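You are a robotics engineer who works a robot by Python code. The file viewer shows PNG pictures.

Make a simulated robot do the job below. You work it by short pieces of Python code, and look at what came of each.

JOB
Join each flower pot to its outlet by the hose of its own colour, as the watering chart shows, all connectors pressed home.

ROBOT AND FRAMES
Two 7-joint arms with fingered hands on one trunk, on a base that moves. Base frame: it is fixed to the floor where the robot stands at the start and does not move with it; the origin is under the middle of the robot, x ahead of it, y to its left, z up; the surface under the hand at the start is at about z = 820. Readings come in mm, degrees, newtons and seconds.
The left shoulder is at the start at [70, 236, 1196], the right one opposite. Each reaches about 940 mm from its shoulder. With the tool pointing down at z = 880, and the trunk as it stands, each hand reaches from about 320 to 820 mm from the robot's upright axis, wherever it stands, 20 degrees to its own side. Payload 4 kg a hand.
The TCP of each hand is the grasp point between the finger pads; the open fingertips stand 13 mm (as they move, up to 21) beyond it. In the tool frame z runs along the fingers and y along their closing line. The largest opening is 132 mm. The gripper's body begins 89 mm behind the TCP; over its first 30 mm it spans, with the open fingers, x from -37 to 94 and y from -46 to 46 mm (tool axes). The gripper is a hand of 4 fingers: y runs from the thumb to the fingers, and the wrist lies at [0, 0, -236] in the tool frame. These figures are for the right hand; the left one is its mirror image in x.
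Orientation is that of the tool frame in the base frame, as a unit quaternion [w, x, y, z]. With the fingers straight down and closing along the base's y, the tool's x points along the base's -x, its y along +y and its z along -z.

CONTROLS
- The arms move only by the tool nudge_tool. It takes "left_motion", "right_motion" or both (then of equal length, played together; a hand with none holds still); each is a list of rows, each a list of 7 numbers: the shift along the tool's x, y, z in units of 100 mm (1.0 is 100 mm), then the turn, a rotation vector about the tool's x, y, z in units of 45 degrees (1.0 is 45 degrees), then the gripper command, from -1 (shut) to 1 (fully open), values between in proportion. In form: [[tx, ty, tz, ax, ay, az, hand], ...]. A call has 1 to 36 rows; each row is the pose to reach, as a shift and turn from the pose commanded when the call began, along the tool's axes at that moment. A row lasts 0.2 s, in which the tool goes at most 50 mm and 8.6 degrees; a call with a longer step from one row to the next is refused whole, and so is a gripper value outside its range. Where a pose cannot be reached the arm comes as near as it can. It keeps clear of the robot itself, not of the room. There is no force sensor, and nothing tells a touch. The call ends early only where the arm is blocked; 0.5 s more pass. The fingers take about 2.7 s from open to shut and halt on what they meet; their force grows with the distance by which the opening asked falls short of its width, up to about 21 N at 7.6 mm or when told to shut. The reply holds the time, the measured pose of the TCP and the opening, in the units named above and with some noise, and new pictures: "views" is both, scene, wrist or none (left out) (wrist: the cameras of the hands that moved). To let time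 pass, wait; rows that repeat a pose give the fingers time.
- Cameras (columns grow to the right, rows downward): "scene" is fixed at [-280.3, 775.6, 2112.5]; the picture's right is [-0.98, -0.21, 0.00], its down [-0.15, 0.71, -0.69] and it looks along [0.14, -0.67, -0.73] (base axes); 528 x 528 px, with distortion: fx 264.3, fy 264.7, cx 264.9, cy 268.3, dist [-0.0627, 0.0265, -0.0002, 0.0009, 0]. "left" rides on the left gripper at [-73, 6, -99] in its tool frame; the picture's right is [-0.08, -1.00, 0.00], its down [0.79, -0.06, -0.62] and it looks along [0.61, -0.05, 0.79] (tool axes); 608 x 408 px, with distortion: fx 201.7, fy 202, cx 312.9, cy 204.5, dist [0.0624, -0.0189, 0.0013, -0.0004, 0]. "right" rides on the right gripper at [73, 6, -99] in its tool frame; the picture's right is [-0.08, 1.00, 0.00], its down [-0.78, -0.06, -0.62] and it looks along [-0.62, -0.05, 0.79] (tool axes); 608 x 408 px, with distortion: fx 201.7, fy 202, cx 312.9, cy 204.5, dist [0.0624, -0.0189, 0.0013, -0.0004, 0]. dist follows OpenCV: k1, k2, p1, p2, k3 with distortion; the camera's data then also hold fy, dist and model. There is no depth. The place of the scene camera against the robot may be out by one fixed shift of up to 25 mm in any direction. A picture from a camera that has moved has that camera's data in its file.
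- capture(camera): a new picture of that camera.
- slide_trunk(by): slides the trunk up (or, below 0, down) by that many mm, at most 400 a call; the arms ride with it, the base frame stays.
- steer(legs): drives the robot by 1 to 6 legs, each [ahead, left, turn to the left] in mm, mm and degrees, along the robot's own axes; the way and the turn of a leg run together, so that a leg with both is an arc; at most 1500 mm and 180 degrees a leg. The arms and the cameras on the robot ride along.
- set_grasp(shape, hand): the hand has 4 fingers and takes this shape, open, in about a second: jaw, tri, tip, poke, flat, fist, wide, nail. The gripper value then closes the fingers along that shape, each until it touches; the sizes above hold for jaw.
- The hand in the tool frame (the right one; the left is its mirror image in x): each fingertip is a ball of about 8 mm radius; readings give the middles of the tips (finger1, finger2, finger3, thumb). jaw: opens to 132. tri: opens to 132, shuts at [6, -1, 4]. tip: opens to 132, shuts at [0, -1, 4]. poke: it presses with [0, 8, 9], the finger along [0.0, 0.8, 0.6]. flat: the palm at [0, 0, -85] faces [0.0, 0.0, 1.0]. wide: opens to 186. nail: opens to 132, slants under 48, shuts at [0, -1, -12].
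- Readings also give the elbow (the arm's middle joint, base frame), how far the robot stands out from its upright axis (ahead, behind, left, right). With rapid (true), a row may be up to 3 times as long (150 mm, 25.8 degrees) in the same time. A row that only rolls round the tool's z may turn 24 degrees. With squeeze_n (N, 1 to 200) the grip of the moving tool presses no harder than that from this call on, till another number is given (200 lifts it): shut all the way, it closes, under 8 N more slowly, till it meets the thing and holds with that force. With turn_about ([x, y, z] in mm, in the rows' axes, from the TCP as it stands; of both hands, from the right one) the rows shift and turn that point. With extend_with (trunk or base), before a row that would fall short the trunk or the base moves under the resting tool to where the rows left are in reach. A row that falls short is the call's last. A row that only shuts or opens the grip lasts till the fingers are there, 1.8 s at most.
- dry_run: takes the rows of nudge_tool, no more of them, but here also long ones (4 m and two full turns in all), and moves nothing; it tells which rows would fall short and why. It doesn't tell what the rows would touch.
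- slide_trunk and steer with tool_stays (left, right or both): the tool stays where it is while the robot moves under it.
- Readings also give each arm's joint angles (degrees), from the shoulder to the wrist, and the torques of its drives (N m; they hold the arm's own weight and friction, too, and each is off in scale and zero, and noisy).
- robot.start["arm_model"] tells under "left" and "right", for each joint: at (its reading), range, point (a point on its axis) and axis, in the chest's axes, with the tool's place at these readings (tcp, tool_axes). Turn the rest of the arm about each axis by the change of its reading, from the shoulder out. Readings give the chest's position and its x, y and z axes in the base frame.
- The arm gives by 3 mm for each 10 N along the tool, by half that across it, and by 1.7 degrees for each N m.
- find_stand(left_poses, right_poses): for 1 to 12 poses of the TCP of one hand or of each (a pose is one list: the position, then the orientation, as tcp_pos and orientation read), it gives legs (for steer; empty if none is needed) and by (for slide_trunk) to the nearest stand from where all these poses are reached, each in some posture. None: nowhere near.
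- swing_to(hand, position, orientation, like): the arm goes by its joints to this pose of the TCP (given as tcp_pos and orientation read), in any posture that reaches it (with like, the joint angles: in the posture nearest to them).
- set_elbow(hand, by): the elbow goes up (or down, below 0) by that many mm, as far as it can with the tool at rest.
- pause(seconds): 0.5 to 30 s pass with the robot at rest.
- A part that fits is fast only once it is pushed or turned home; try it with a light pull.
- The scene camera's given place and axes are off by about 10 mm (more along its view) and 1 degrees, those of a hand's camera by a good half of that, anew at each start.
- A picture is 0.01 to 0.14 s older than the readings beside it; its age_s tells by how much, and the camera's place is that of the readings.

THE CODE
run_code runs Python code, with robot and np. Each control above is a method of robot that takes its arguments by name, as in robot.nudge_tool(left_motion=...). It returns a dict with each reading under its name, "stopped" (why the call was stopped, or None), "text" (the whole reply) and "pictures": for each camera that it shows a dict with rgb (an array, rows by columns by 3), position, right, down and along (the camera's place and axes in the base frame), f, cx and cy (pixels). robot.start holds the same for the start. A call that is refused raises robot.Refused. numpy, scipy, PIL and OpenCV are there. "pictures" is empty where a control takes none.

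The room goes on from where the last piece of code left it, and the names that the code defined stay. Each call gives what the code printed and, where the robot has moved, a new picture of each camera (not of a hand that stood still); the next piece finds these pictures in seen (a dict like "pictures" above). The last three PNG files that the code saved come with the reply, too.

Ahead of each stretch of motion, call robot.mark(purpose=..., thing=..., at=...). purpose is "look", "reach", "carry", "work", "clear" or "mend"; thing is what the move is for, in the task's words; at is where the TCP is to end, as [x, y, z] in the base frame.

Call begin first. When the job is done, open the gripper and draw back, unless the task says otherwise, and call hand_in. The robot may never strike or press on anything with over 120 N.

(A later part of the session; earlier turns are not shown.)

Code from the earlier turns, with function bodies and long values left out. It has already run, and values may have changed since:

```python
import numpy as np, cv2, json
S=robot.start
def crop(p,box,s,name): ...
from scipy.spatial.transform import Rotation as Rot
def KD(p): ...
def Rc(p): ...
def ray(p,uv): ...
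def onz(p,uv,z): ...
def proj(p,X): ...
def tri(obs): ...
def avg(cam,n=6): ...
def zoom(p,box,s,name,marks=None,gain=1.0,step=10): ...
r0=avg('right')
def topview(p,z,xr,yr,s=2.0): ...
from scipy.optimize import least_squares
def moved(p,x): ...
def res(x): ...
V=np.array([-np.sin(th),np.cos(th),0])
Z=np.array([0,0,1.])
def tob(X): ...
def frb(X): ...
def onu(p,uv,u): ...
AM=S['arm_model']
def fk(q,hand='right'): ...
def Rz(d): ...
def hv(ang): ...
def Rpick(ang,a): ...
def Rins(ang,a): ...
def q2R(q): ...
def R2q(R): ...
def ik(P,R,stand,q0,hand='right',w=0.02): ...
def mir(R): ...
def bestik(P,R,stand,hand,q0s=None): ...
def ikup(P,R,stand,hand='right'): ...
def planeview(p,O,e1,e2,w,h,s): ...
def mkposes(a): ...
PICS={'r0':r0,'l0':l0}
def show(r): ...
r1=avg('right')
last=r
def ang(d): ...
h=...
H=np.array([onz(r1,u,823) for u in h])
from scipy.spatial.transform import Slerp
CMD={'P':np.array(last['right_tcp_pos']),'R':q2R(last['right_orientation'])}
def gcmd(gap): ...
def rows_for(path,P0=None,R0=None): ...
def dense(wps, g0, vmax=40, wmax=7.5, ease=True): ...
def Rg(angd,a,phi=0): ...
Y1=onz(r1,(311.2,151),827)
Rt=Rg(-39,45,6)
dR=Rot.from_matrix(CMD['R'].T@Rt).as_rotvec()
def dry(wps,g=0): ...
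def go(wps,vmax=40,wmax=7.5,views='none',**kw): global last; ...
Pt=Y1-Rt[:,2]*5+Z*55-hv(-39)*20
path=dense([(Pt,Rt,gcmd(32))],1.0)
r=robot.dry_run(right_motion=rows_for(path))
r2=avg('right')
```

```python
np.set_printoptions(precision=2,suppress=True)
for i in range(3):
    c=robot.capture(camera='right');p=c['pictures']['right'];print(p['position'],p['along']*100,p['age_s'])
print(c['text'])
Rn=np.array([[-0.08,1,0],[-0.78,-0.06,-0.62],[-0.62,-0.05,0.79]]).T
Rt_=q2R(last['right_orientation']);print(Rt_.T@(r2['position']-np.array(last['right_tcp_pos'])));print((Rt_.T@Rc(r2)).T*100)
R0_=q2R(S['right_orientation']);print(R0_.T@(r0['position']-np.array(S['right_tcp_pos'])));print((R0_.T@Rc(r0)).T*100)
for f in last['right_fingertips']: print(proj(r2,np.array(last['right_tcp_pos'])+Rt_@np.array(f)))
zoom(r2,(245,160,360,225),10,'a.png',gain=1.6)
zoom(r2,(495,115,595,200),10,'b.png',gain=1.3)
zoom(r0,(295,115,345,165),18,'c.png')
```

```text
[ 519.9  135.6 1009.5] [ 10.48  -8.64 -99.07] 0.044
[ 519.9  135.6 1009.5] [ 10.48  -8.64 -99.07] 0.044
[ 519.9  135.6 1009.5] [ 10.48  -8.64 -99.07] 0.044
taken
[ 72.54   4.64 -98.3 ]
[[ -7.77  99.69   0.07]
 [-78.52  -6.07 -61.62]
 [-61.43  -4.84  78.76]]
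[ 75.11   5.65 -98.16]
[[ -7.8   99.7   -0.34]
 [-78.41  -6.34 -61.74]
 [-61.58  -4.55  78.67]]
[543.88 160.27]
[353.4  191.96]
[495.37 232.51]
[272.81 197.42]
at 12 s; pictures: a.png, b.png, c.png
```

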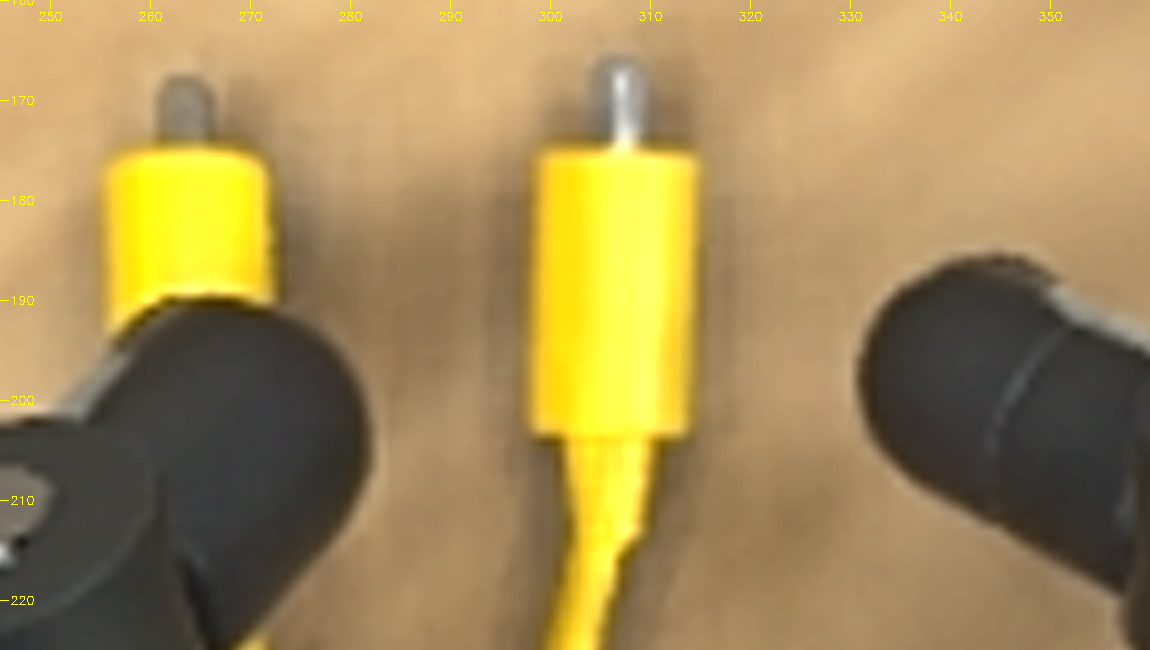

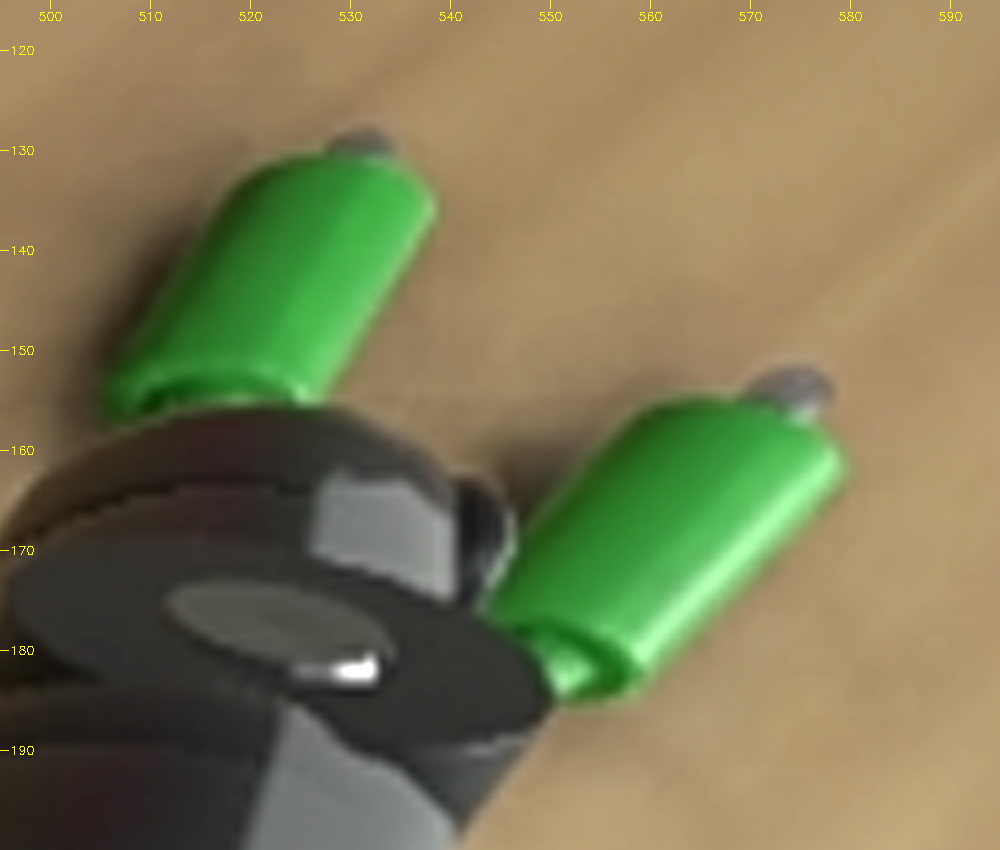

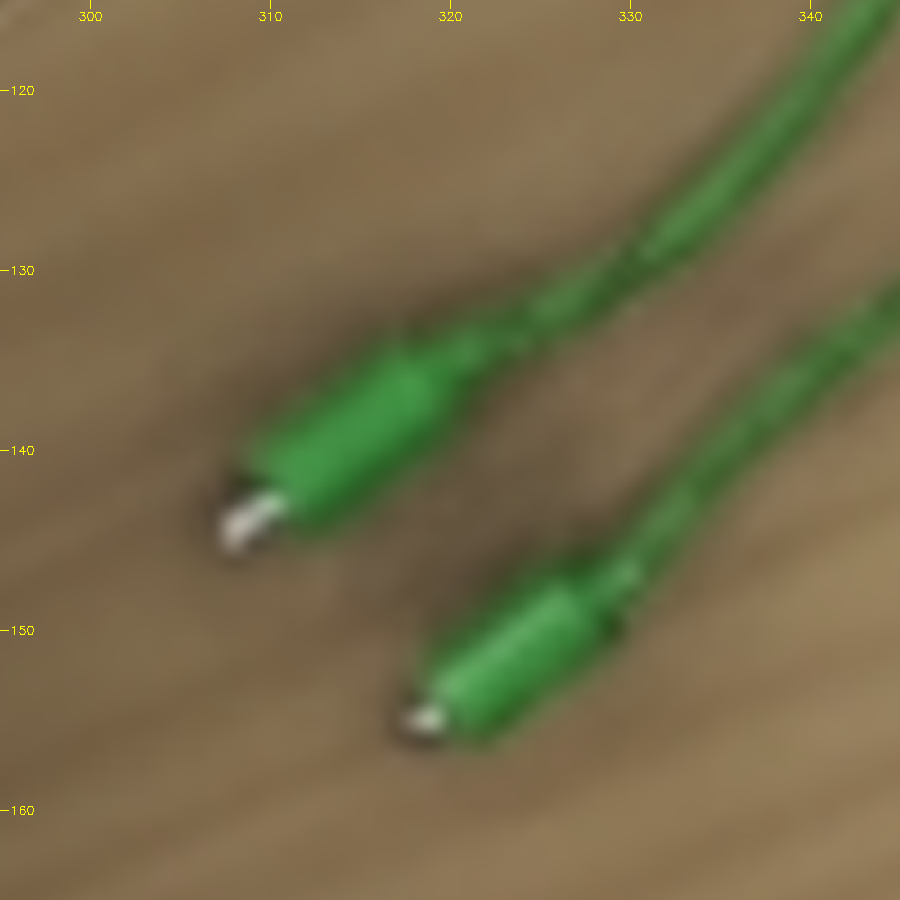

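```python
from scipy.ndimage import map_coordinates, gaussian_filter
RCN=np.array([[-0.0790,0.9969,0],[-0.7846,-0.0622,-0.6169],[-0.6150,-0.0487,0.7870]]).T
u_,s_,vt=np.linalg.svd(RCN);RCN=u_@vt;TCN=np.array([73,6,-99.])
def pj(Xc):
    Xc=np.atleast_2d(Xc);x=Xc[:,0]/Xc[:,2];y=Xc[:,1]/Xc[:,2];k1,k2,p1,p2=0.0624,-0.0189,0.0013,-0.0004;r2=x*x+y*y;f=1+k1*r2+k2*r2*r2
    return np.stack([201.7*(x*f+2*p1*x*y+p2*(r2+2*x*x))+312.9,202*(y*f+p1*(r2+2*y*y)+2*p2*x*y)+204.5],1)
def rv(v): return Rot.from_rotvec(np.radians(v)).as_matrix()
def toolof(p):
    R=Rc(p)@RCN.T;u_,s_,vt=np.linalg.svd(R);R=u_@vt;return np.array(p['position'])-R@TCN,R
def mount(m): return TCN+m[:3],rv(m[3:6])@RCN
def campose(p,m,e=np.zeros(6)):
    P,R=toolof(p);P=P+e[:3];R=rv(e[3:])@R;t,Rm=mount(m);return P+R@t,R@Rm
def pr(cam,X): return pj((np.atleast_2d(X)-cam[0])@cam[1])
def cylpts(O,C,d,R,L,ns=8,na=7,rear=True):
    # silhouette points and an inner point for each
    w=C-O;wp=w-d*(w@d);D=np.linalg.norm(wp);e1=-wp/D;e2=np.cross(d,e1);a0=np.arccos(R/D)
    P=[];I=[];ss=np.linspace(-L/2+2,L/2-2,ns)
    for sg in (1,-1):
        for s in ss: P.append(C+d*s+R*(np.cos(a0)*e1+sg*np.sin(a0)*e2));I.append(P[-1]-sg*e2)
    for end in (1,-1):
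        if end<0 and not rear: continue
        Ce=C+d*end*L/2;vis=((O-Ce)@(d*end))>0
        aa=np.linspace(-1.0,1.0,na) if end>0 else np.array([-1.05,-0.85,0.85,1.05])
        for a_ in aa:
            n=(-np.cos(a_) if vis else np.cos(a_))*e1+np.sin(a_)*e2
            P.append(Ce+R*n);I.append(P[-1]-d*end)
    return np.array(P),np.array(I)
def feat(p,col):
    im=p['rgb'].astype(float);f=im[...,1]-(im[...,0]+im[...,2])/2
    return -f if col=='p' else f
def edges(F,uv,uin,rng=3.0,thr=6):
    n=uv-uin;n/=np.linalg.norm(n,axis=1,keepdims=True);ts=np.arange(-rng,rng+.01,0.1)
    Q=uv[:,None]+n[:,None]*ts[None,:,None]
    pf=map_coordinates(F,[Q[...,1],Q[...,0]],order=3,mode='nearest')
    g=-(pf[:,10:]-pf[:,:-10]);k=g.argmax(1);tt=ts[5:-5]
    ok=(g.max(1)>thr)&(k>0)&(k<g.shape[1]-1)
    return uv+n*tt[k][:,None],n,ok
CON={'y1':[558.4,-114.9,-40],'y2':[583,-85,-37],'p1':[564,4,-28],'p2':[583,38,-29],'g1':[414.5,-308,-82],'g2':[453,-301,-80]}
vis={'r0':['y1','p1','p2','g1','g2'],'r1':list(CON),'r2':['y1','y2','g1','g2']}
obs={'r0':{'pinkS':(296.7,227.3),'greenS':(231.8,232.8),'slow':(298.3,277),'med':(278.6,283),'fast':(260.2,288.7)},'r1':{'pinkS':(153.3,162.7),'greenS':(41.2,121.4),'slow':(131.9,226.1),'med':(98.4,223.8),'fast':(64.9,221.8)}}
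# first a coarse fit on centres
cen={'r0':{'y1':(407.7,153.7),'p1':(461,134),'p2':(478,133.5),'g1':(314.7,139.3),'g2':(323.6,151.8)},'r1':{'y1':(311.2,151),'y2':(321.5,161.4),'p1':(355.5,157.7),'p2':(366.5,165),'g1':(223.2,75),'g2':(229.7,96.8)},'r2':{'y1':(306.6,189.2),'y2':(264.3,189.3),'g1':(560.5,170),'g2':(521.5,145)}}
names=list(CON);vs=['r0','r1','r2']
def unp(x): return x[:6],{v:x[6+6*i:12+6*i] for i,v in enumerate(vs)},x[24],x[25],x[26],{n:x[27+3*i:30+3*i] for i,n in enumerate(names)}
def priors(x):
    m,E,zt,R,L,C=unp(x);t,Rm=mount(m)
    r=[m[:3]/5,m[3:]/0.6,E['r0']/[2,2,1,.15,.15,.3],E['r1']/[.8,.8,.8,.15,.15,.15],E['r2']/[.8,.8,.8,.15,.15,.15],[(zt-820)/4,(R-7.5)/1,(L-27)/2]]
    for ft,uv in [((0,24,4.8),(343,198)),((1,-25.9,3),(268,203.5))]: r.append((pr((t,Rm),ft)[0]-uv)/1.2)
    return np.concatenate(r)
def f1(x):
    m,E,zt,R,L,C=unp(x);r=[priors(x)]
    for v in vs:
        cam=campose(PICS[v],m,E[v])
        for n,uv in cen[v].items(): r.append((pr(cam,frb([C[n][0],C[n][1],zt+R]))[0]-uv)/0.5)
    r.append(np.array([C[n][2]-CON[n][2] for n in names]));return np.concatenate(r)
x0=np.r_[np.zeros(24),820,7.5,27,np.ravel([CON[n] for n in names])]
s1=least_squares(f1,x0);x=s1.x;print(x[:27],s1.cost)
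for it in range(3):
    m,E,zt,R,L,C=unp(x);ED=[]
    for v in vs:
        cam=campose(PICS[v],m,E[v])
        for n in vis[v]:
            P,I=cylpts(cam[0],frb([C[n][0],C[n][1],zt+R]),hv(C[n][2]),R,L);uv=pr(cam,P);e,nn,ok=edges(feat(PICS[v],n[0]),uv,pr(cam,I),2.0)
            if v=='r2' and n=='y2': ok&=uv[:,1]<187
            if v=='r2' and n=='g2': ok&=uv[:,1]<153
            ED.append((v,n,e,nn,ok))
    def f2(x):
        m,E,zt,R,L,C=unp(x[:-1]);r=[priors(x[:-1])];cams={v:campose(PICS[v],m,E[v]) for v in vs}
        for v,n,e,nn,ok in ED:
            P,I=cylpts(cams[v][0],frb([C[n][0],C[n][1],zt+R]),hv(C[n][2]),R,L);r.append((((pr(cams[v],P)-e)*nn).sum(1)+x[-1])[ok]/0.5)
        return np.concatenate(r)
    s2=least_squares(f2,np.r_[x,0],loss='soft_l1');x=s2.x[:-1]
m,E,zt,R,L,C=unp(x);sd=np.sqrt(np.diag(np.linalg.inv(s2.jac.T@s2.jac)))
print('mount',m,sd[:6]);print(E);print(zt,R,L,sd[24:27],'bias',s2.x[-1],np.std(s2.fun));print(C)
```

```text
[  6.04   5.59  -1.18   0.53  -0.28   0.24   0.13  -0.48  -0.51  -0.11
   0.02   0.16   0.01   0.37   0.41   0.12  -0.02  -0.02  -0.03  -0.3
  -0.06   0.03  -0.05  -0.01 819.47   7.47  27.  ] 11.96657223041364
mount [2.51 6.92 0.71 0.49 0.25 0.92] [2.48 0.99 2.6  0.25 0.33 0.48]
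{'r0': array([-0.21, -0.39, -0.26, -0.06,  0.04,  0.17]), 'r1': array([ 0.44,  0.58,  0.43,  0.13, -0.16,  0.07]), 'r2': array([-0.39, -0.48, -0.08,  0.06, -0.56, -0.11])}
813.9230370559367 7.270193943894303 25.465490409439358 [3.66 0.12 0.33] bias -0.0754039617968506 0.6501802600770399
{'y1': array([ 558.06, -115.42,  -42.92]), 'y2': array([584.35, -85.58, -36.71]), 'p1': array([566.5 ,   3.39, -26.27]), 'p2': array([585.29,  37.67, -27.76]), 'g1': array([ 409.95, -309.  ,  -84.19]), 'g2': array([ 449.26, -301.66,  -78.54])}
at 12 s; pictures: none, as the robot has not moved
```

```python
MNT=m.copy()
def sync(p,e=np.zeros(6)):
    P,R=toolof(p);CMD['P']=P+e[:3];CMD['R']=rv(e[3:])@R
sync(r2,E['r2']*0.5);print(tob(CMD['P']))
PC=np.array([0,-1,4.2])
Rt=Rg(-36.7,45,6);d=hv(-36.7)
Cg=frb([584.35,-85.58,818+10.6+4.5])-d*3
Pt=Cg-Rt@PC
go([(Pt+Z*28-d*4,Rt,gcmd(25)),(Pt,Rt,gcmd(25))],vmax=16)
print(last['right_fingertips'])
r3=avg('right');PICS['r3']=r3;print(tob(toolof(r3)[0]),tob(Pt))
zoom(r3,(245,150,400,260),7,'a.png',gain=1.4)
```

```text
[541.03 -99.12 887.92]
stopped None t 13.4 tcp [578.03 -81.32 837.  ] gap 24.4 q [63.9, -17.0, -135.6, 44.1, -75.6, -29.6, -55.1] elbow [ 378.16 -127.77 1263.2 ] chest [43.1, -61.4, 1423.9] [38.0, -66.3, 33.4]
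  err [-1.12  1.24  0.84] [-0.07 -0.02 -0.4 ]
[[22.9, 102.8, -12.9], [0.2, 20.0, 5.7], [-22.4, 102.9, -13.0], [-0.9, -20.9, 3.3]]
[578.6  -81.59 836.91] [579.15 -82.56 836.16]
at 13 s; pictures: scene, right, a.png
```

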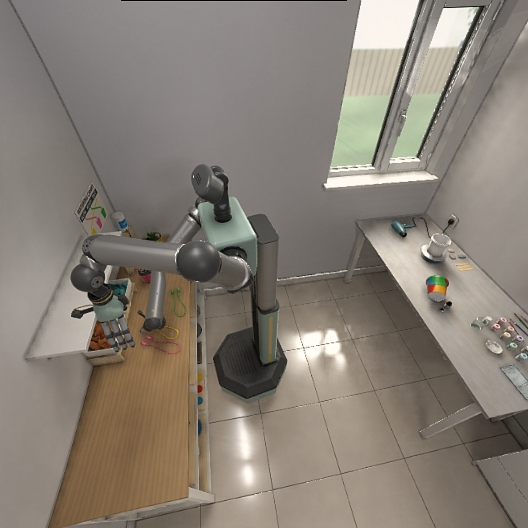

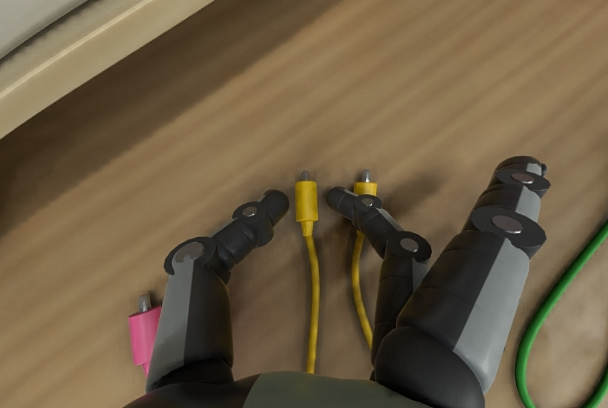

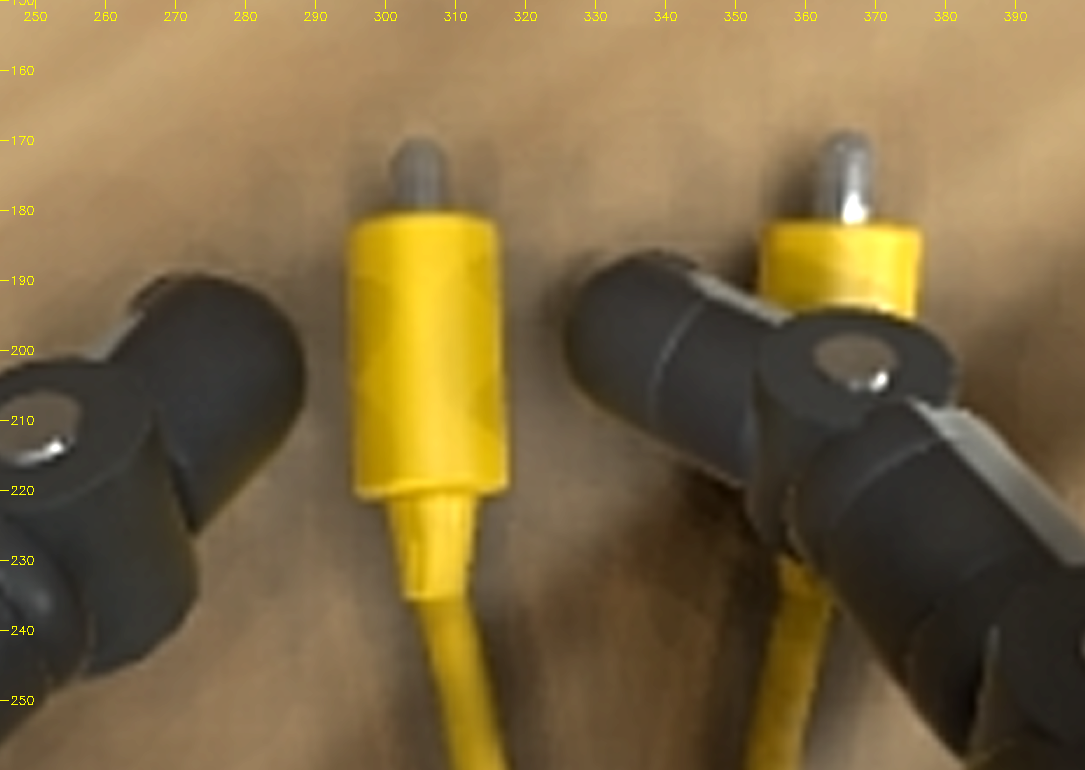

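```python
vs=['r0','r1','r2','r3'];vis['r3']=['y1','y2'];nv=len(vs)
def unp(x): k=6+6*nv;return x[:6],{v:x[6+6*i:12+6*i] for i,v in enumerate(vs)},x[k],x[k+1],x[k+2],{n:x[k+3+3*i:k+6+3*i] for i,n in enumerate(names)}
def fitball(p,c0,r0_,a0,a1):
    F=-p['rgb'].astype(float)[...,0];c=np.array(c0,float);r_=r0_
    for it in range(3):
        aa=np.radians(np.linspace(a0,a1,25));n=np.c_[np.cos(aa),np.sin(aa)]
        e,nn,ok=edges(F,c+n*r_,c+n*(r_-1),2.0)
        s=least_squares(lambda y:np.linalg.norm(e[ok]-y[:2],axis=1)-y[2],np.r_[c,r_],loss='soft_l1',f_scale=0.2);c=s.x[:2];r_=s.x[2]
    return c,r_,np.std(s.fun)
print(fitball(r2,(343,198),12.3,125,255),fitball(r2,(268,203.5),14,-20,45),fitball(r3,(337.5,198),12.3,125,255),fitball(r3,(274.5,203.5),14,-90,40))
def priors(x):
    m,E,zt,R,L,C=unp(x);t,Rm=mount(m)
    r=[m[:3]/5,m[3:]/0.6,E['r0']/[2,2,1,.15,.15,.3]]+[E[v]/[.7,.7,.7,.2,.2,.2] for v in vs[1:]]+[[(zt-820)/4,(R-7.5)/1,(L-27)/2]]
    for ft,uv in [((0,24,4.8),(343,198)),((1,-25.9,3),(268,203.5)),((0.2,20,5.7),(337.5,198)),((-0.9,-20.9,3.3),(274.5,203.5))]: r.append((pr((t,Rm),ft)[0]-uv)/1.0)
    return np.concatenate(r)
x=np.r_[s2.x[:24],np.zeros(6),s2.x[24:-1]]
x[24:27]=0
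for it in range(4):
    m,E,zt,R,L,C=unp(x);ED=[]
    for v in vs:
        cam=campose(PICS[v],m,E[v])
        for n in vis[v]:
            P,I=cylpts(cam[0],frb([C[n][0],C[n][1],zt+R]),hv(C[n][2]),R,L);uv=pr(cam,P);e,nn,ok=edges(feat(PICS[v],n[0]),uv,pr(cam,I),2.0 if it>1 else 3.5)
            if v=='r2' and n=='y2': ok&=uv[:,1]<187
            if v=='r2' and n=='g2': ok&=uv[:,1]<153
            if v=='r3' and n=='y1': ok&=uv[:,1]<193
            ED.append((v,n,e,nn,ok))
    def f2(x):
        m,E,zt,R,L,C=unp(x[:-1]);r=[priors(x[:-1])];cams={v:campose(PICS[v],m,E[v]) for v in vs}
        for v,n,e,nn,ok in ED:
            P,I=cylpts(cams[v][0],frb([C[n][0],C[n][1],zt+R]),hv(C[n][2]),R,L);r.append((((pr(cams[v],P)-e)*nn).sum(1)+x[-1])[ok]/0.5)
        return np.concatenate(r)
    s3=least_squares(f2,np.r_[x,0],loss='soft_l1');x=s3.x[:-1]
m,E,zt,R,L,C=unp(x);sd=np.sqrt(np.diag(np.linalg.inv(s3.jac.T@s3.jac)))
print('mount',m,sd[:6]);print(E);print(zt,R,L,sd[30:33],'bias',s3.x[-1],np.std(s3.fun));print(C)
cam=campose(r3,m,E['r3']);Cc=frb([C['y2'][0],C['y2'][1],zt+R]);print('in cam',(Cc-cam[0])@cam[1])
P3,R3=toolof(r3);P3=P3+E['r3'][:3];print('pinch - conn',tob(P3+R3@PC-Cc))
zoom(r3,(285,160,385,240),11,'a.png',marks=np.vstack([pr(cam,cylpts(cam[0],frb([C[n][0],C[n][1],zt+R]),hv(C[n][2]),R,L)[0]) for n in ['y1','y2']]))
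```

```text
(array([342.34, 197.99]), np.float64(11.657630756212761), np.float64(0.12342330795377031)) (array([268.13, 204.3 ]), np.float64(14.021115493236616), np.float64(0.11910489739334713)) (array([337.24, 198.39]), np.float64(11.864939275571242), np.float64(0.11921096173485267)) (array([274.25, 203.9 ]), np.float64(14.474133078262234), np.float64(0.09700562643238543))
mount [ 4.25  6.26 -0.83  0.49  0.18  0.66] [1.53 0.74 1.58 0.23 0.3  0.45]
{'r0': array([ 0.51,  0.54, -0.41, -0.03,  0.02,  0.15]), 'r1': array([ 0.15,  0.42,  0.34,  0.3 , -0.13,  0.1 ]), 'r2': array([-2.9 , -0.77,  0.63,  0.11, -0.93, -0.11]), 'r3': array([ 0.64,  0.09, -0.85,  0.06, -0.01, -0.01])}
818.3698217770647 7.229471858431416 25.539168792528432 [2.34 0.11 0.29] bias -0.09235277376981123 0.6888123287277348
{'y1': array([ 555.89, -114.26,  -43.8 ]), 'y2': array([581.94, -84.11, -37.85]), 'p1': array([563.82,   4.15, -25.55]), 'p2': array([582.4 ,  38.37, -27.34]), 'g1': array([ 409.4 , -307.18,  -86.28]), 'g2': array([ 448.48, -299.74,  -78.67])}
in cam [ -4.68  -2.14 137.57]
pinch - conn [0.06 1.11 7.4 ]
at 13 s; pictures: a.png
```

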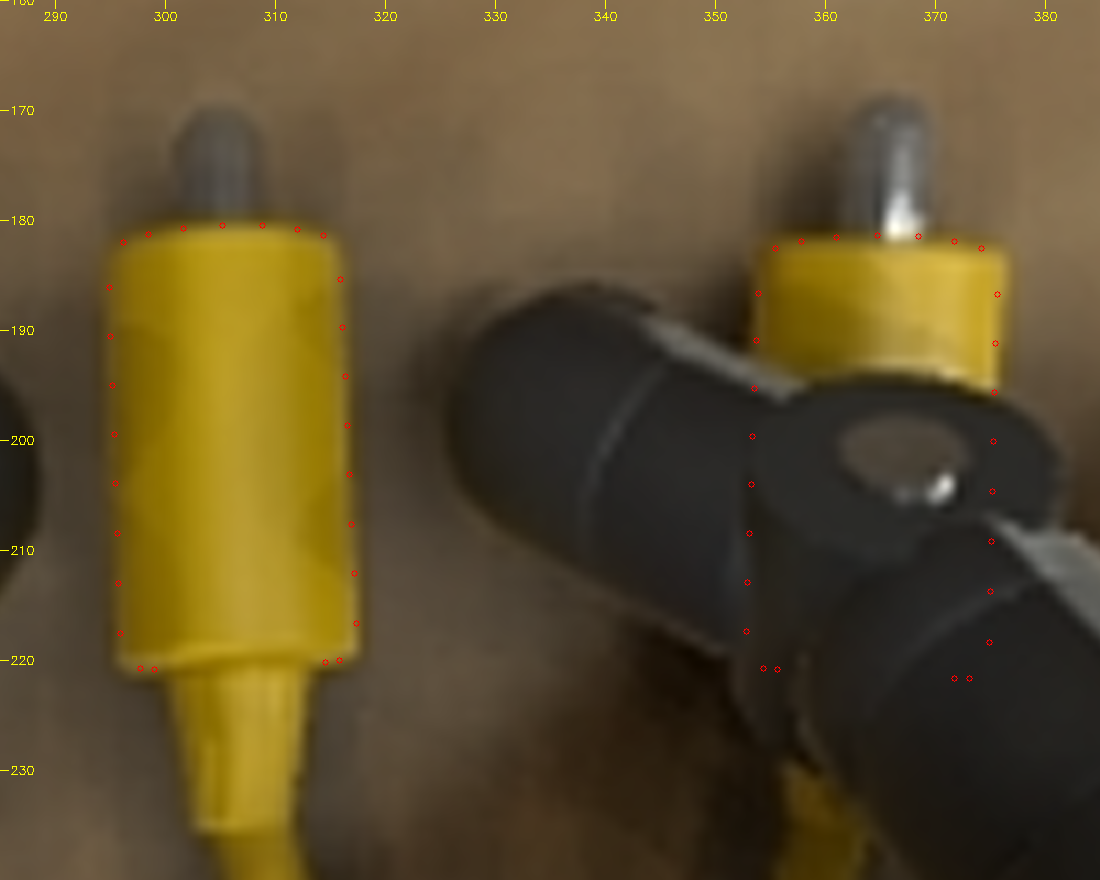

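```python
MNT=m.copy();CR,CL=R,L
def grip(g,n=1,**kw):
    global last
    last=robot.nudge_tool(right_motion=[[0,0,0,0,0,0,g]]*n,views='none',**kw);CMD['g']=g;show(last);print(last['right_fingertips'])
Pt=CMD['P']-Z*4.6-d*2.2-tob(d)[0]*V*0.4
go([(Pt,CMD['R'],gcmd(23))],vmax=4)
print(last['right_fingertips'])
r4=avg('right');PICS['r4']=r4
grip(-1.0)
r5=avg('right');PICS['r5']=r5
robot.mark(purpose='carry',thing='yellow hose connector',at=frb((570,-785,935)).tolist())
go([(CMD['P']+Z*10,CMD['R'],-1),(CMD['P']+Z*60-d*8,CMD['R'],-1)],vmax=16)
print(last['right_fingertips'])
r6=avg('right');PICS['r6']=r6
zoom(r4,(260,155,360,245),8,'a.png',gain=1.4);zoom(r5,(260,155,360,245),8,'b.png',gain=1.4);zoom(r6,(260,155,360,245),8,'c.png',gain=1.4)
```

```text
stopped None t 14.0 tcp [577.62 -81.03 836.9 ] gap 22.9 q [62.9, -16.3, -132.9, 43.6, -76.1, -33.0, -56.0] elbow [ 377.33 -132.21 1254.6 ] chest [42.7, -61.7, 1424.3] [38.0, -66.3, 33.4]
  err [0.22 0.53 5.34] [ 0.14 -0.68 -0.41]
[[22.9, 102.8, -12.9], [0.1, 18.8, 4.9], [-22.4, 102.9, -13.0], [0.2, -20.6, 3.6]]
stopped None t 15.3 tcp [578.34 -80.37 835.8 ] gap 7.6 q [63.0, -16.2, -132.9, 43.9, -76.0, -33.1, -55.9] elbow [ 378.13 -131.36 1258.2 ] chest [42.8, -61.1, 1424.1] [37.9, -66.3, 33.4]
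[[23.4, 99.1, -9.3], [-0.1, 9.3, 5.3], [-22.8, 98.8, -9.2], [-0.5, -16.2, 3.9]]
stopped None t 16.8 tcp [568.08 -77.89 893.1 ] gap 8.2 q [72.3, -14.4, -131.6, 59.6, -84.0, -28.9, -45.7] elbow [ 404.24 -137.75 1309.2 ] chest [42.9, -61.8, 1426.0] [38.0, -66.3, 33.4]
  err [-2.9  -1.1   1.54] [ 0.11  0.18 -0.26]
[[22.9, 80.7, 2.8], [-0.1, 9.3, 5.3], [-23.6, 83.0, 2.5], [0.3, -15.7, 3.1]]
at 17 s; pictures: scene, right, a.png, b.png, c.png
```

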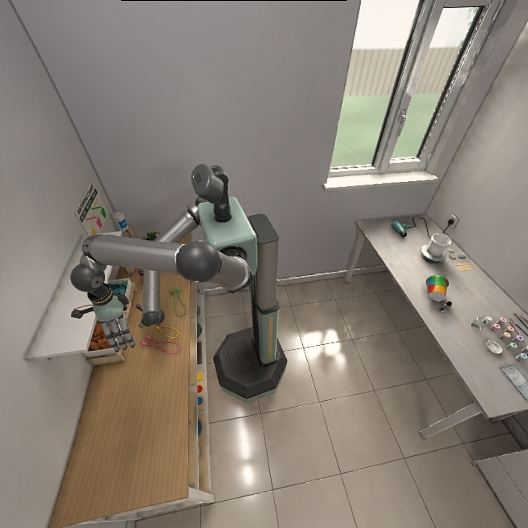

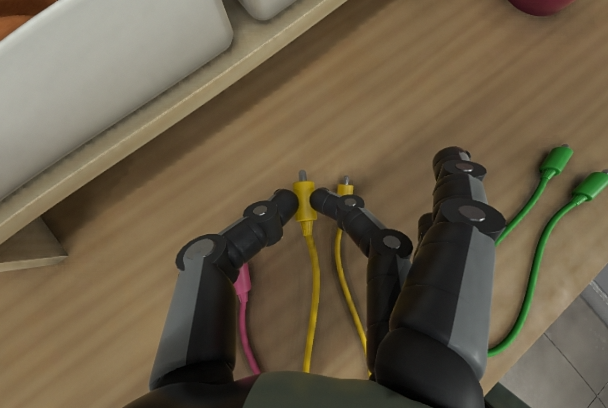

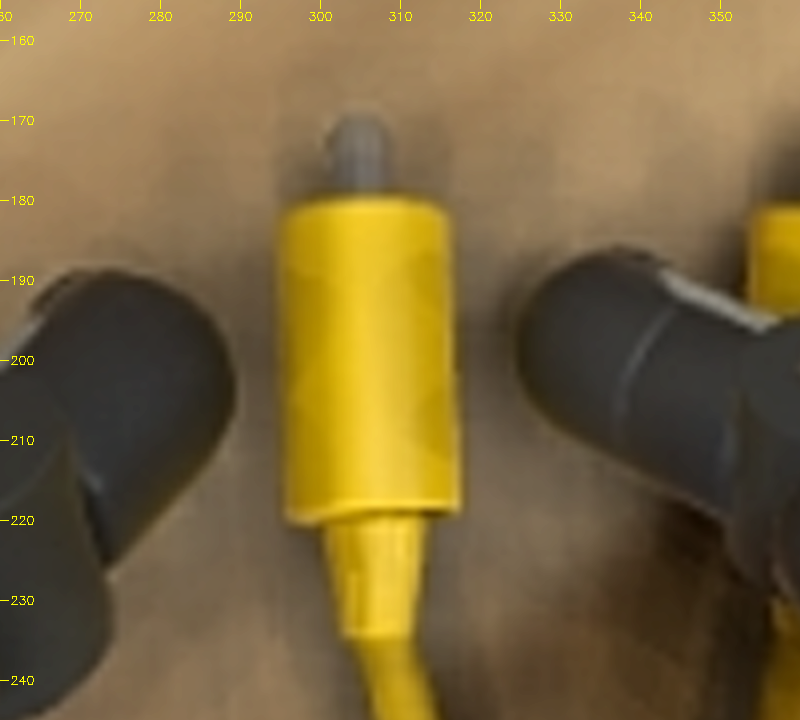

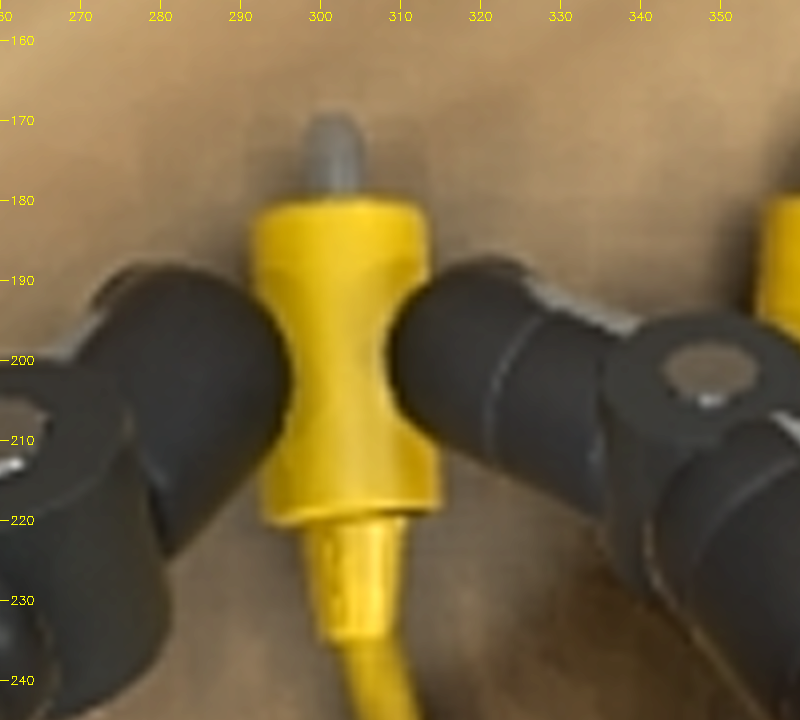

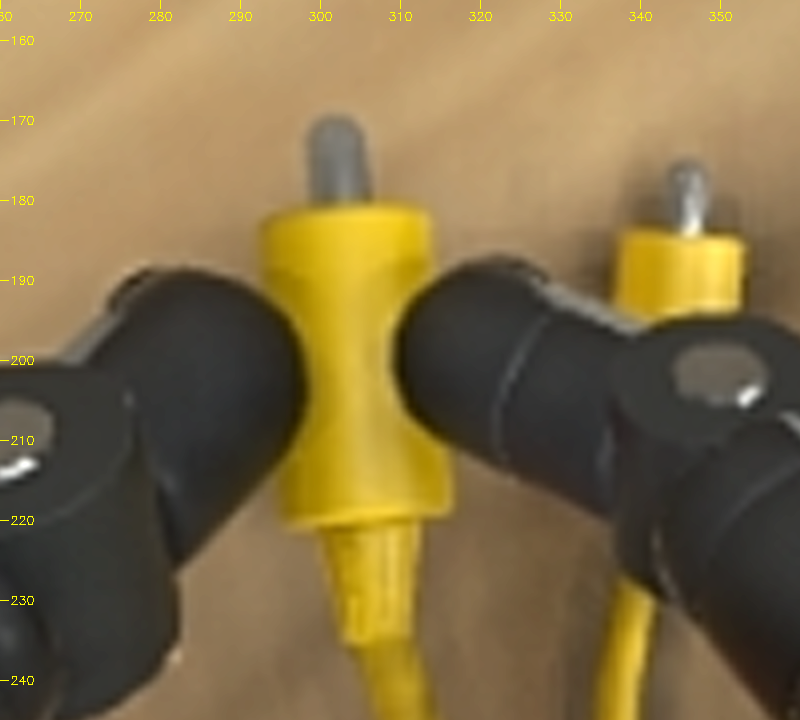

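```python
def rollpath(Ra,Rb,sign,fr):
    # blend from Ra to Rb: swing of z plus a roll of the given sign
    za,zb=Ra[:,2],Rb[:,2];ax=np.cross(za,zb);an=np.arctan2(np.linalg.norm(ax),za@zb);ax=ax/(np.linalg.norm(ax)+1e-12)
    M=(Rot.from_rotvec(ax*an).as_matrix()@Ra).T@Rb;ro=np.arctan2(M[1,0],M[0,0])
    if sign and np.sign(ro)!=sign: ro+=sign*2*np.pi
    return [Rot.from_rotvec(ax*an*f).as_matrix()@Ra@Rot.from_rotvec([0,0,ro*f]).as_matrix() for f in fr]
def chk(wps,vmax=40,wmax=7.5):
    path=dense(wps,CMD['g'],vmax,wmax);n=len(path);k=int(np.ceil(n/36));sub=path[::-1][::k][::-1]
    r=robot.dry_run(right_motion=rows_for(sub));print(n,'rows:',r['text'].split('right fingertips')[0]);return r
Rb=Rins(-40,45)
Rs=rollpath(CMD['R'],Rb,+1,[0.15,0.5,0.85,1])
wps=[(frb((550,-100,980)),Rs[0],-1),(frb((535,-160,1100)),Rs[1],-1),(frb((525,-240,1190)),Rs[2],-1),(frb((490,-400,1200)),Rs[3],-1)]
chk(wps)
chk(wps+[(frb((390,-620,1190)),Rins(-60,45),-1),(frb((400,-720,1020)),Rins(-55,45),-1),(frb((560,-780,980)),Rins(-40,45),-1)])
```

```text
26 rows: right hand would fall short: row 25, 26 (row 25: joint 4, 5 at its end (1 is at the shoulder); short by 23.0 mm and 3.0 degrees; the last pose is in reach with the trunk moved by -200.0 mm; with extend_with the robot looks for a place from which the rows are in reach)

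41 rows: right hand would fall short: row 13, 14, 15, 16, 17, 18, 19, 20, 21 (row 13: joint 4, 5 at its end (1 is at the shoulder); short by 38.0 mm and 141.0 degrees; another posture of the arm reaches the last pose; with extend_with the robot looks for a place from which the rows are in reach)
at 17 s; pictures: scene
```

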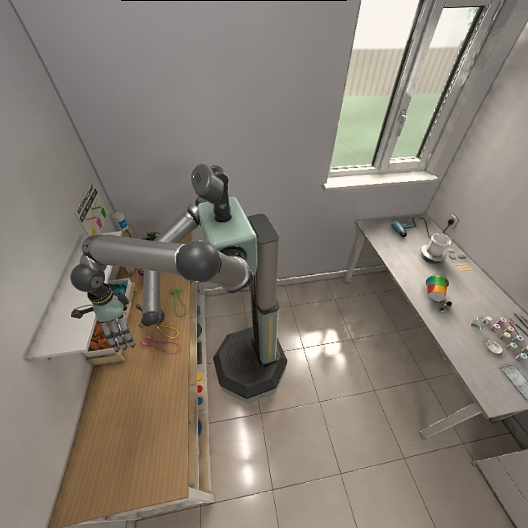

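```python
Rb=Rins(-55,45)
Rs=rollpath(CMD['R'],Rb,+1,[0.15,0.5,0.85,1])
wps=[(frb((560,-100,970)),Rs[0],-1),(frb((550,-170,1050)),Rs[1],-1),(frb((540,-280,1080)),Rs[2],-1),(frb((520,-380,1080)),Rs[3],-1)]
wps2=[(frb((440,-520,1080)),Rins(-70,45),-1),(frb((385,-640,1080)),Rins(-75,45),-1),(frb((380,-720,1060)),Rins(-70,45),-1)]
chk(wps);chk(wps+wps2,50,8.5)
chk(wps+wps2+[(frb((480,-760,1010)),Rins(-50,45),-1),(frb((560,-780,980)),Rins(-40,45),-1)],50,8.5)
```

```text
27 rows: right hand would fall short: row 25, 26, 27 (row 25: joint 3, 7 at its end (1 is at the shoulder); short by 3.0 mm and 34.0 degrees; another posture of the arm reaches the last pose; with extend_with the robot looks for a place from which the rows are in reach)

31 rows: right hand would fall short: row 22, 23, 24, 25, 26, 27, 28, 29, 30, 31 (row 22: joint 3, 7 at its end (1 is at the shoulder); short by 3.0 mm and 33.0 degrees; another posture of the arm reaches the last pose; with extend_with the robot looks for a place from which the rows are in reach)

35 rows: right hand would fall short: row 22, 23, 24, 25, 26, 27, 28, 29, 30, 31, 32, 33, 34, 35 (row 22: joint 3, 7 at its end (1 is at the shoulder); short by 4.0 mm and 32.0 degrees; another posture of the arm reaches the last pose; with extend_with the robot looks for a place from which the rows are in reach)
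at 17 s; pictures: scene
```

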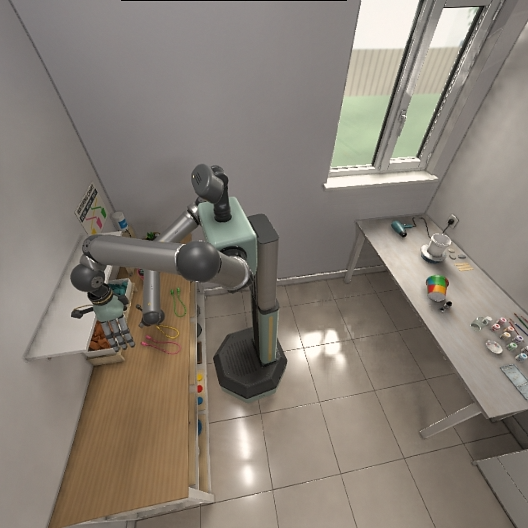

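```python
def chk(wps,vmax=40,wmax=7.5):
    path=dense(wps,CMD['g'],vmax,wmax);n=len(path);k=int(np.ceil(n/36));sub=path[::-1][::k][::-1]
    r=robot.dry_run(right_motion=rows_for(sub));print(n,'rows:',r['text'].split('right fingertips')[0].strip());return r
PP=[(560,-100,970),(550,-170,1050),(540,-280,1080),(520,-380,1080),(440,-520,1080),(385,-640,1080),(380,-720,1060)]
for hh in (-55,-35):
  for fr in ([0.08,0.2,0.38,0.55,0.75,0.92,1],[0.03,0.1,0.2,0.35,0.6,0.85,1]):
    Rs=rollpath(CMD['R'],Rins(hh,45),+1,fr)
    wps=[(frb(p_),R_,-1) for p_,R_ in zip(PP,Rs)]
    chk(wps+[(frb((480,-760,1010)),Rins(-40,45),-1),(frb((560,-780,980)),Rins(-40,45),-1)],50,8.5)
```

```text
28 rows: right hand would fall short: row 14, 15, 16, 17, 18, 19, 20, 21, 22, 23, 24, 25, 26, 27, 28 (row 14: joint 3, 5 at its end (1 is at the shoulder); short by 30.0 mm and 8.0 degrees; another posture of the arm reaches the last pose; with extend_with the robot looks for a place from which the rows are in reach)
29 rows: right hand would fall short: row 10, 11, 12, 13, 14, 15, 16, 17, 18, 19, 20, 21, 22, 23, 24, 25, 26, 27, 28, 29 (row 10: joint 3, 5 at its end (1 is at the shoulder); short by 20.0 mm and 6.0 degrees; another posture of the arm reaches the last pose; with extend_with the robot looks for a place from which the rows are in reach)
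26 rows: right hand would fall short: row 12, 13, 14, 15, 16, 17, 22, 23, 24, 25, 26 (row 12: joint 3, 5 at its end (1 is at the shoulder); short by 11.0 mm and 3.0 degrees; another posture of the arm reaches the last pose; with extend_with the robot looks for a place from which the rows are in reach)
28 rows: right hand would fall short: row 10, 11, 12, 13, 14, 15, 16, 24, 25, 26, 27, 28 (row 10: joint 3, 5 at its end (1 is at the shoulder); short by 30.0 mm and 8.0 degrees; another posture of the arm reaches the last pose; with extend_with the robot looks for a place from which the rows are in reach)
at 17 s; pictures: scene
```

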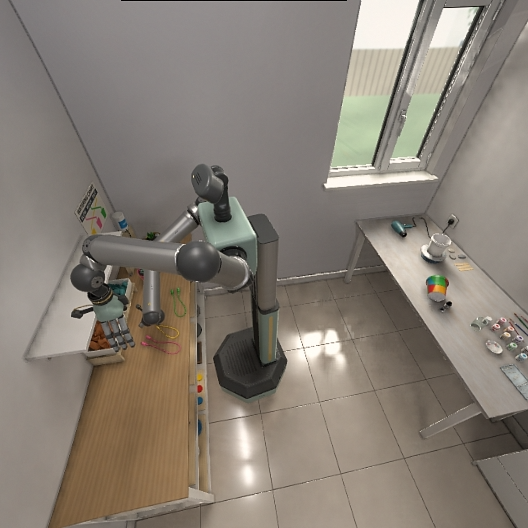

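```python
def stand_now(): 
    return np.array(last['chest position']),np.array(last['chest axes']).T
def fkw(q):
    cp,Rb=stand_now();t,R,J=fk(q);return Rb@t+cp,Rb@R,J@Rb.T+cp
qn=np.array(last['right_joint angles']);print(tob(fkw(qn)[0]),tob(last['right_tcp_pos']))
st=(np.array(last['chest position']),33.4)
def desc(q):
    P,R,J=fkw(q);c=R@np.array([.707,0,.707]);z=R[:,2]
    return f"{q.round()} tcp {tob(P).round()} z az {ang(z):.0f} el {np.degrees(np.arcsin(z[2])):.0f} pin az {ang(c):.0f} el {np.degrees(np.arcsin(c[2])):.0f} elbow {tob(J[3]).round()}"
qB,e,J=ik(frb((385,-660,1080)),Rins(-55,45),st,np.array([40,90,-80,100,-20,-16,29.]));print(e,qB)
for f in np.linspace(0,1,11): print(desc(qn+(qB-qn)*f))
```

```text
[566.09 -77.62 894.42] [568.08 -77.89 893.1 ]
0.004014046637572772 [ 39.92 116.39 -86.36 133.38 -29.64 -54.72  69.34]
[  72.  -14. -132.   60.  -84.  -29.  -46.] tcp [566. -78. 894.] z az -43 el -45 pin az -37 el -0 elbow [ 407. -134. 1306.]
[  69.   -1. -127.   67.  -79.  -31.  -34.] tcp [ 542. -148.  843.] z az -51 el -53 pin az -52 el -8 elbow [ 428. -207. 1285.]
[  66.   12. -123.   74.  -73.  -34.  -23.] tcp [ 512. -212.  807.] z az -59 el -59 pin az -69 el -15 elbow [ 433. -286. 1269.]
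[  63.   25. -118.   82.  -68.  -37.  -11.] tcp [ 483. -271.  789.] z az -66 el -65 pin az -86 el -22 elbow [ 422. -365. 1263.]
[  59.   38. -114.   89.  -62.  -39.    0.] tcp [ 459. -327.  786.] z az -69 el -69 pin az -104 el -29 elbow [ 396. -440. 1267.]
[  56.   51. -109.   96.  -57.  -42.   12.] tcp [ 440. -384.  799.] z az -68 el -71 pin az -122 el -36 elbow [ 357. -509. 1283.]
[  53.   64. -104.  104.  -51.  -44.   23.] tcp [ 427. -444.  826.] z az -63 el -70 pin az -139 el -43 elbow [ 309. -566. 1312.]
[  50.   77. -100.  111.  -46.  -47.   35.] tcp [ 417. -506.  869.] z az -58 el -67 pin az -154 el -53 elbow [ 256. -608. 1353.]
[ 46.  90. -95. 119. -41. -50.  46.] tcp [ 408. -566.  926.] z az -55 el -61 pin az -167 el -64 elbow [ 201. -634. 1404.]
[ 43. 103. -91. 126. -35. -52.  58.] tcp [ 397. -620.  998.] z az -55 el -54 pin az -177 el -76 elbow [ 148. -641. 1463.]
[ 40. 116. -86. 133. -30. -55.  69.] tcp [ 384. -661. 1080.] z az -55 el -45 pin az -147 el -89 elbow [ 100. -629. 1525.]
at 17 s; pictures: none, as the robot has not moved
```

```python
RG=np.array(AM['right']['range'])
def ikpos(P,qref,R=None,wr=0.0):
    def f(q):
        t,Rt,_=fkw(q);mid=RG.mean(1);hw=(RG[:,1]-RG[:,0])/2
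        r=[(t-P)*5,(q-qref)*0.1*np.array([1,1,1,.3,1,1,1]),3*((q-mid)/hw)**9]
        if R is not None: r.append(np.degrees(Rot.from_matrix(Rt@R.T).as_rotvec())*wr)
        return np.concatenate(r)
    return least_squares(f,np.clip(qref,RG[:,0]+1,RG[:,1]-1),bounds=(RG[:,0],RG[:,1])).x
PP=[(560,-105,950),(550,-180,1020),(540,-280,1060),(520,-390,1080),(445,-520,1080),(385,-660,1080)]
wps=[]
for p_,f in zip(PP,[0.07,0.2,0.38,0.56,0.78,1.0]):
    q=ikpos(frb(p_),qn+(qB-qn)*f);print(desc(q));wps.append((frb(p_),fkw(q)[1],-1))
chk(wps)
chk(wps+[(frb((390,-725,1050)),Rins(-55,45),-1),(frb((480,-760,1010)),Rins(-45,45),-1),(frb((560,-780,980)),Rins(-40,45),-1)],50,8.5);
```

```text
[  87.    4. -127.   93.  -76.  -30.  -38.] tcp [ 560. -105.  950.] z az -30 el -57 pin az -35 el -12 elbow [ 463. -232. 1390.]
[  94.   28. -120.  116.  -75.  -35.  -23.] tcp [ 550. -180. 1020.] z az -17 el -61 pin az -46 el -21 elbow [ 460. -377. 1434.]
[  84.   62. -103.  131.  -71.  -46.   -2.] tcp [ 540. -280. 1060.] z az -4 el -58 pin az -72 el -41 elbow [ 359. -549. 1401.]
[ 71.  85. -91. 137. -61. -50.  19.] tcp [ 520. -390. 1080.] z az -12 el -53 pin az -98 el -61 elbow [ 239. -623. 1406.]
[ 55. 107. -85. 140. -45. -50.  44.] tcp [ 445. -520. 1080.] z az -31 el -52 pin az -148 el -77 elbow [ 125. -641. 1469.]
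[ 40. 116. -86. 133. -30. -54.  69.] tcp [ 385. -660. 1080.] z az -55 el -45 pin az 135 el -89 elbow [  99. -629. 1525.]
29 rows: right hand would fall short: row 27, 28, 29 (row 27: joint 2, 7 at its end (1 is at the shoulder); short by 9.0 mm and 104.0 degrees; another posture of the arm reaches the last pose; with extend_with the robot looks for a place from which the rows are in reach)
31 rows: right hand would fall short: row 24, 25, 26, 27, 28, 29, 30, 31 (row 24: joint 2, 7 at its end (1 is at the shoulder); short by 10.0 mm and 102.0 degrees; another posture of the arm reaches the last pose; with extend_with the robot looks for a place from which the rows are in reach)
at 17 s; pictures: scene
```

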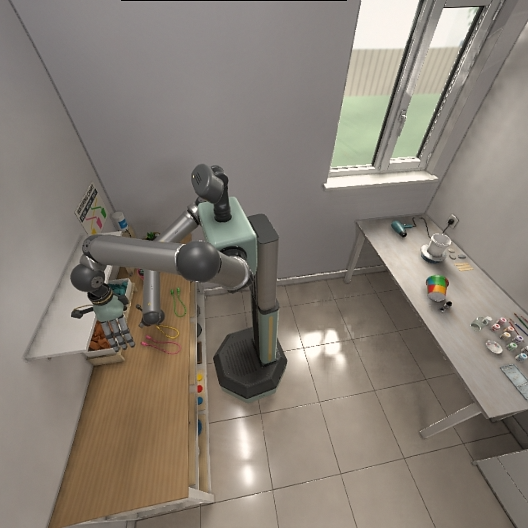

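```python
def rows_for(path,P0=None,R0=None):
    P0=CMD['P'] if P0 is None else P0;R0=CMD['R'] if R0 is None else R0;out=[];prev=np.zeros(3)
    for P,R,g in path:
        w=Rot.from_matrix(R0.T@R).as_rotvec();n=np.linalg.norm(w)
        if n>1e-6:
            w2=w*(n-2*np.pi)/n
            if np.linalg.norm(w2-prev)<np.linalg.norm(w-prev): w=w2
        prev=w
        out.append([float(v) for v in np.r_[R0.T@(P-P0)/100,w/np.radians(45),g]])
    return out
chk(wps)
chk(wps+[(frb((390,-725,1050)),Rins(-55,45),-1),(frb((480,-760,1010)),Rins(-45,45),-1),(frb((560,-780,980)),Rins(-40,45),-1)],50,8.5);
```

```text
29 rows: every row is in reach
31 rows: every row is in reach
at 17 s; pictures: scene
```

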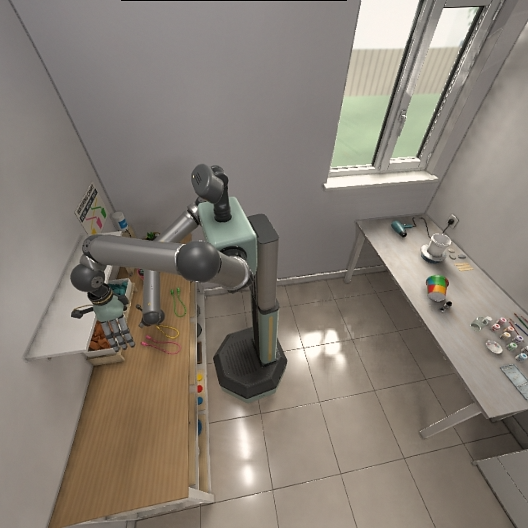

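```python
go(wps[:4]);print(last['right_fingertips'])
r7=avg('right');PICS['r7']=r7;s7=avg('scene',3);l7=avg('left',3)
zoom(s7,(110,215,210,360),7,'a.png');zoom(l7,(380,0,608,230),4.5,'b.png',gain=1.3,step=20);zoom(r7,(260,155,360,245),8,'c.png',gain=1.4)
```

```text
stopped None t 21.0 tcp [ 519.96 -392.33 1078.1 ] gap 0.0 q [99.9, 84.4, -120.4, 137.8, -58.9, -49.4, 20.2] elbow [ 244.3  -624.24 1413.9 ] chest [43.9, -64.5, 1422.5] [38.0, -66.3, 33.4]
  err [-0.04 -2.33 -1.9 ] [ 0.47  0.06 -0.36]
[[22.3, 78.6, 4.2], [0.1, 3.6, 5.4], [-23.2, 77.0, 4.9], [0.1, -6.5, 2.3]]
at 21 s; pictures: scene, right, a.png, b.png, c.png
```

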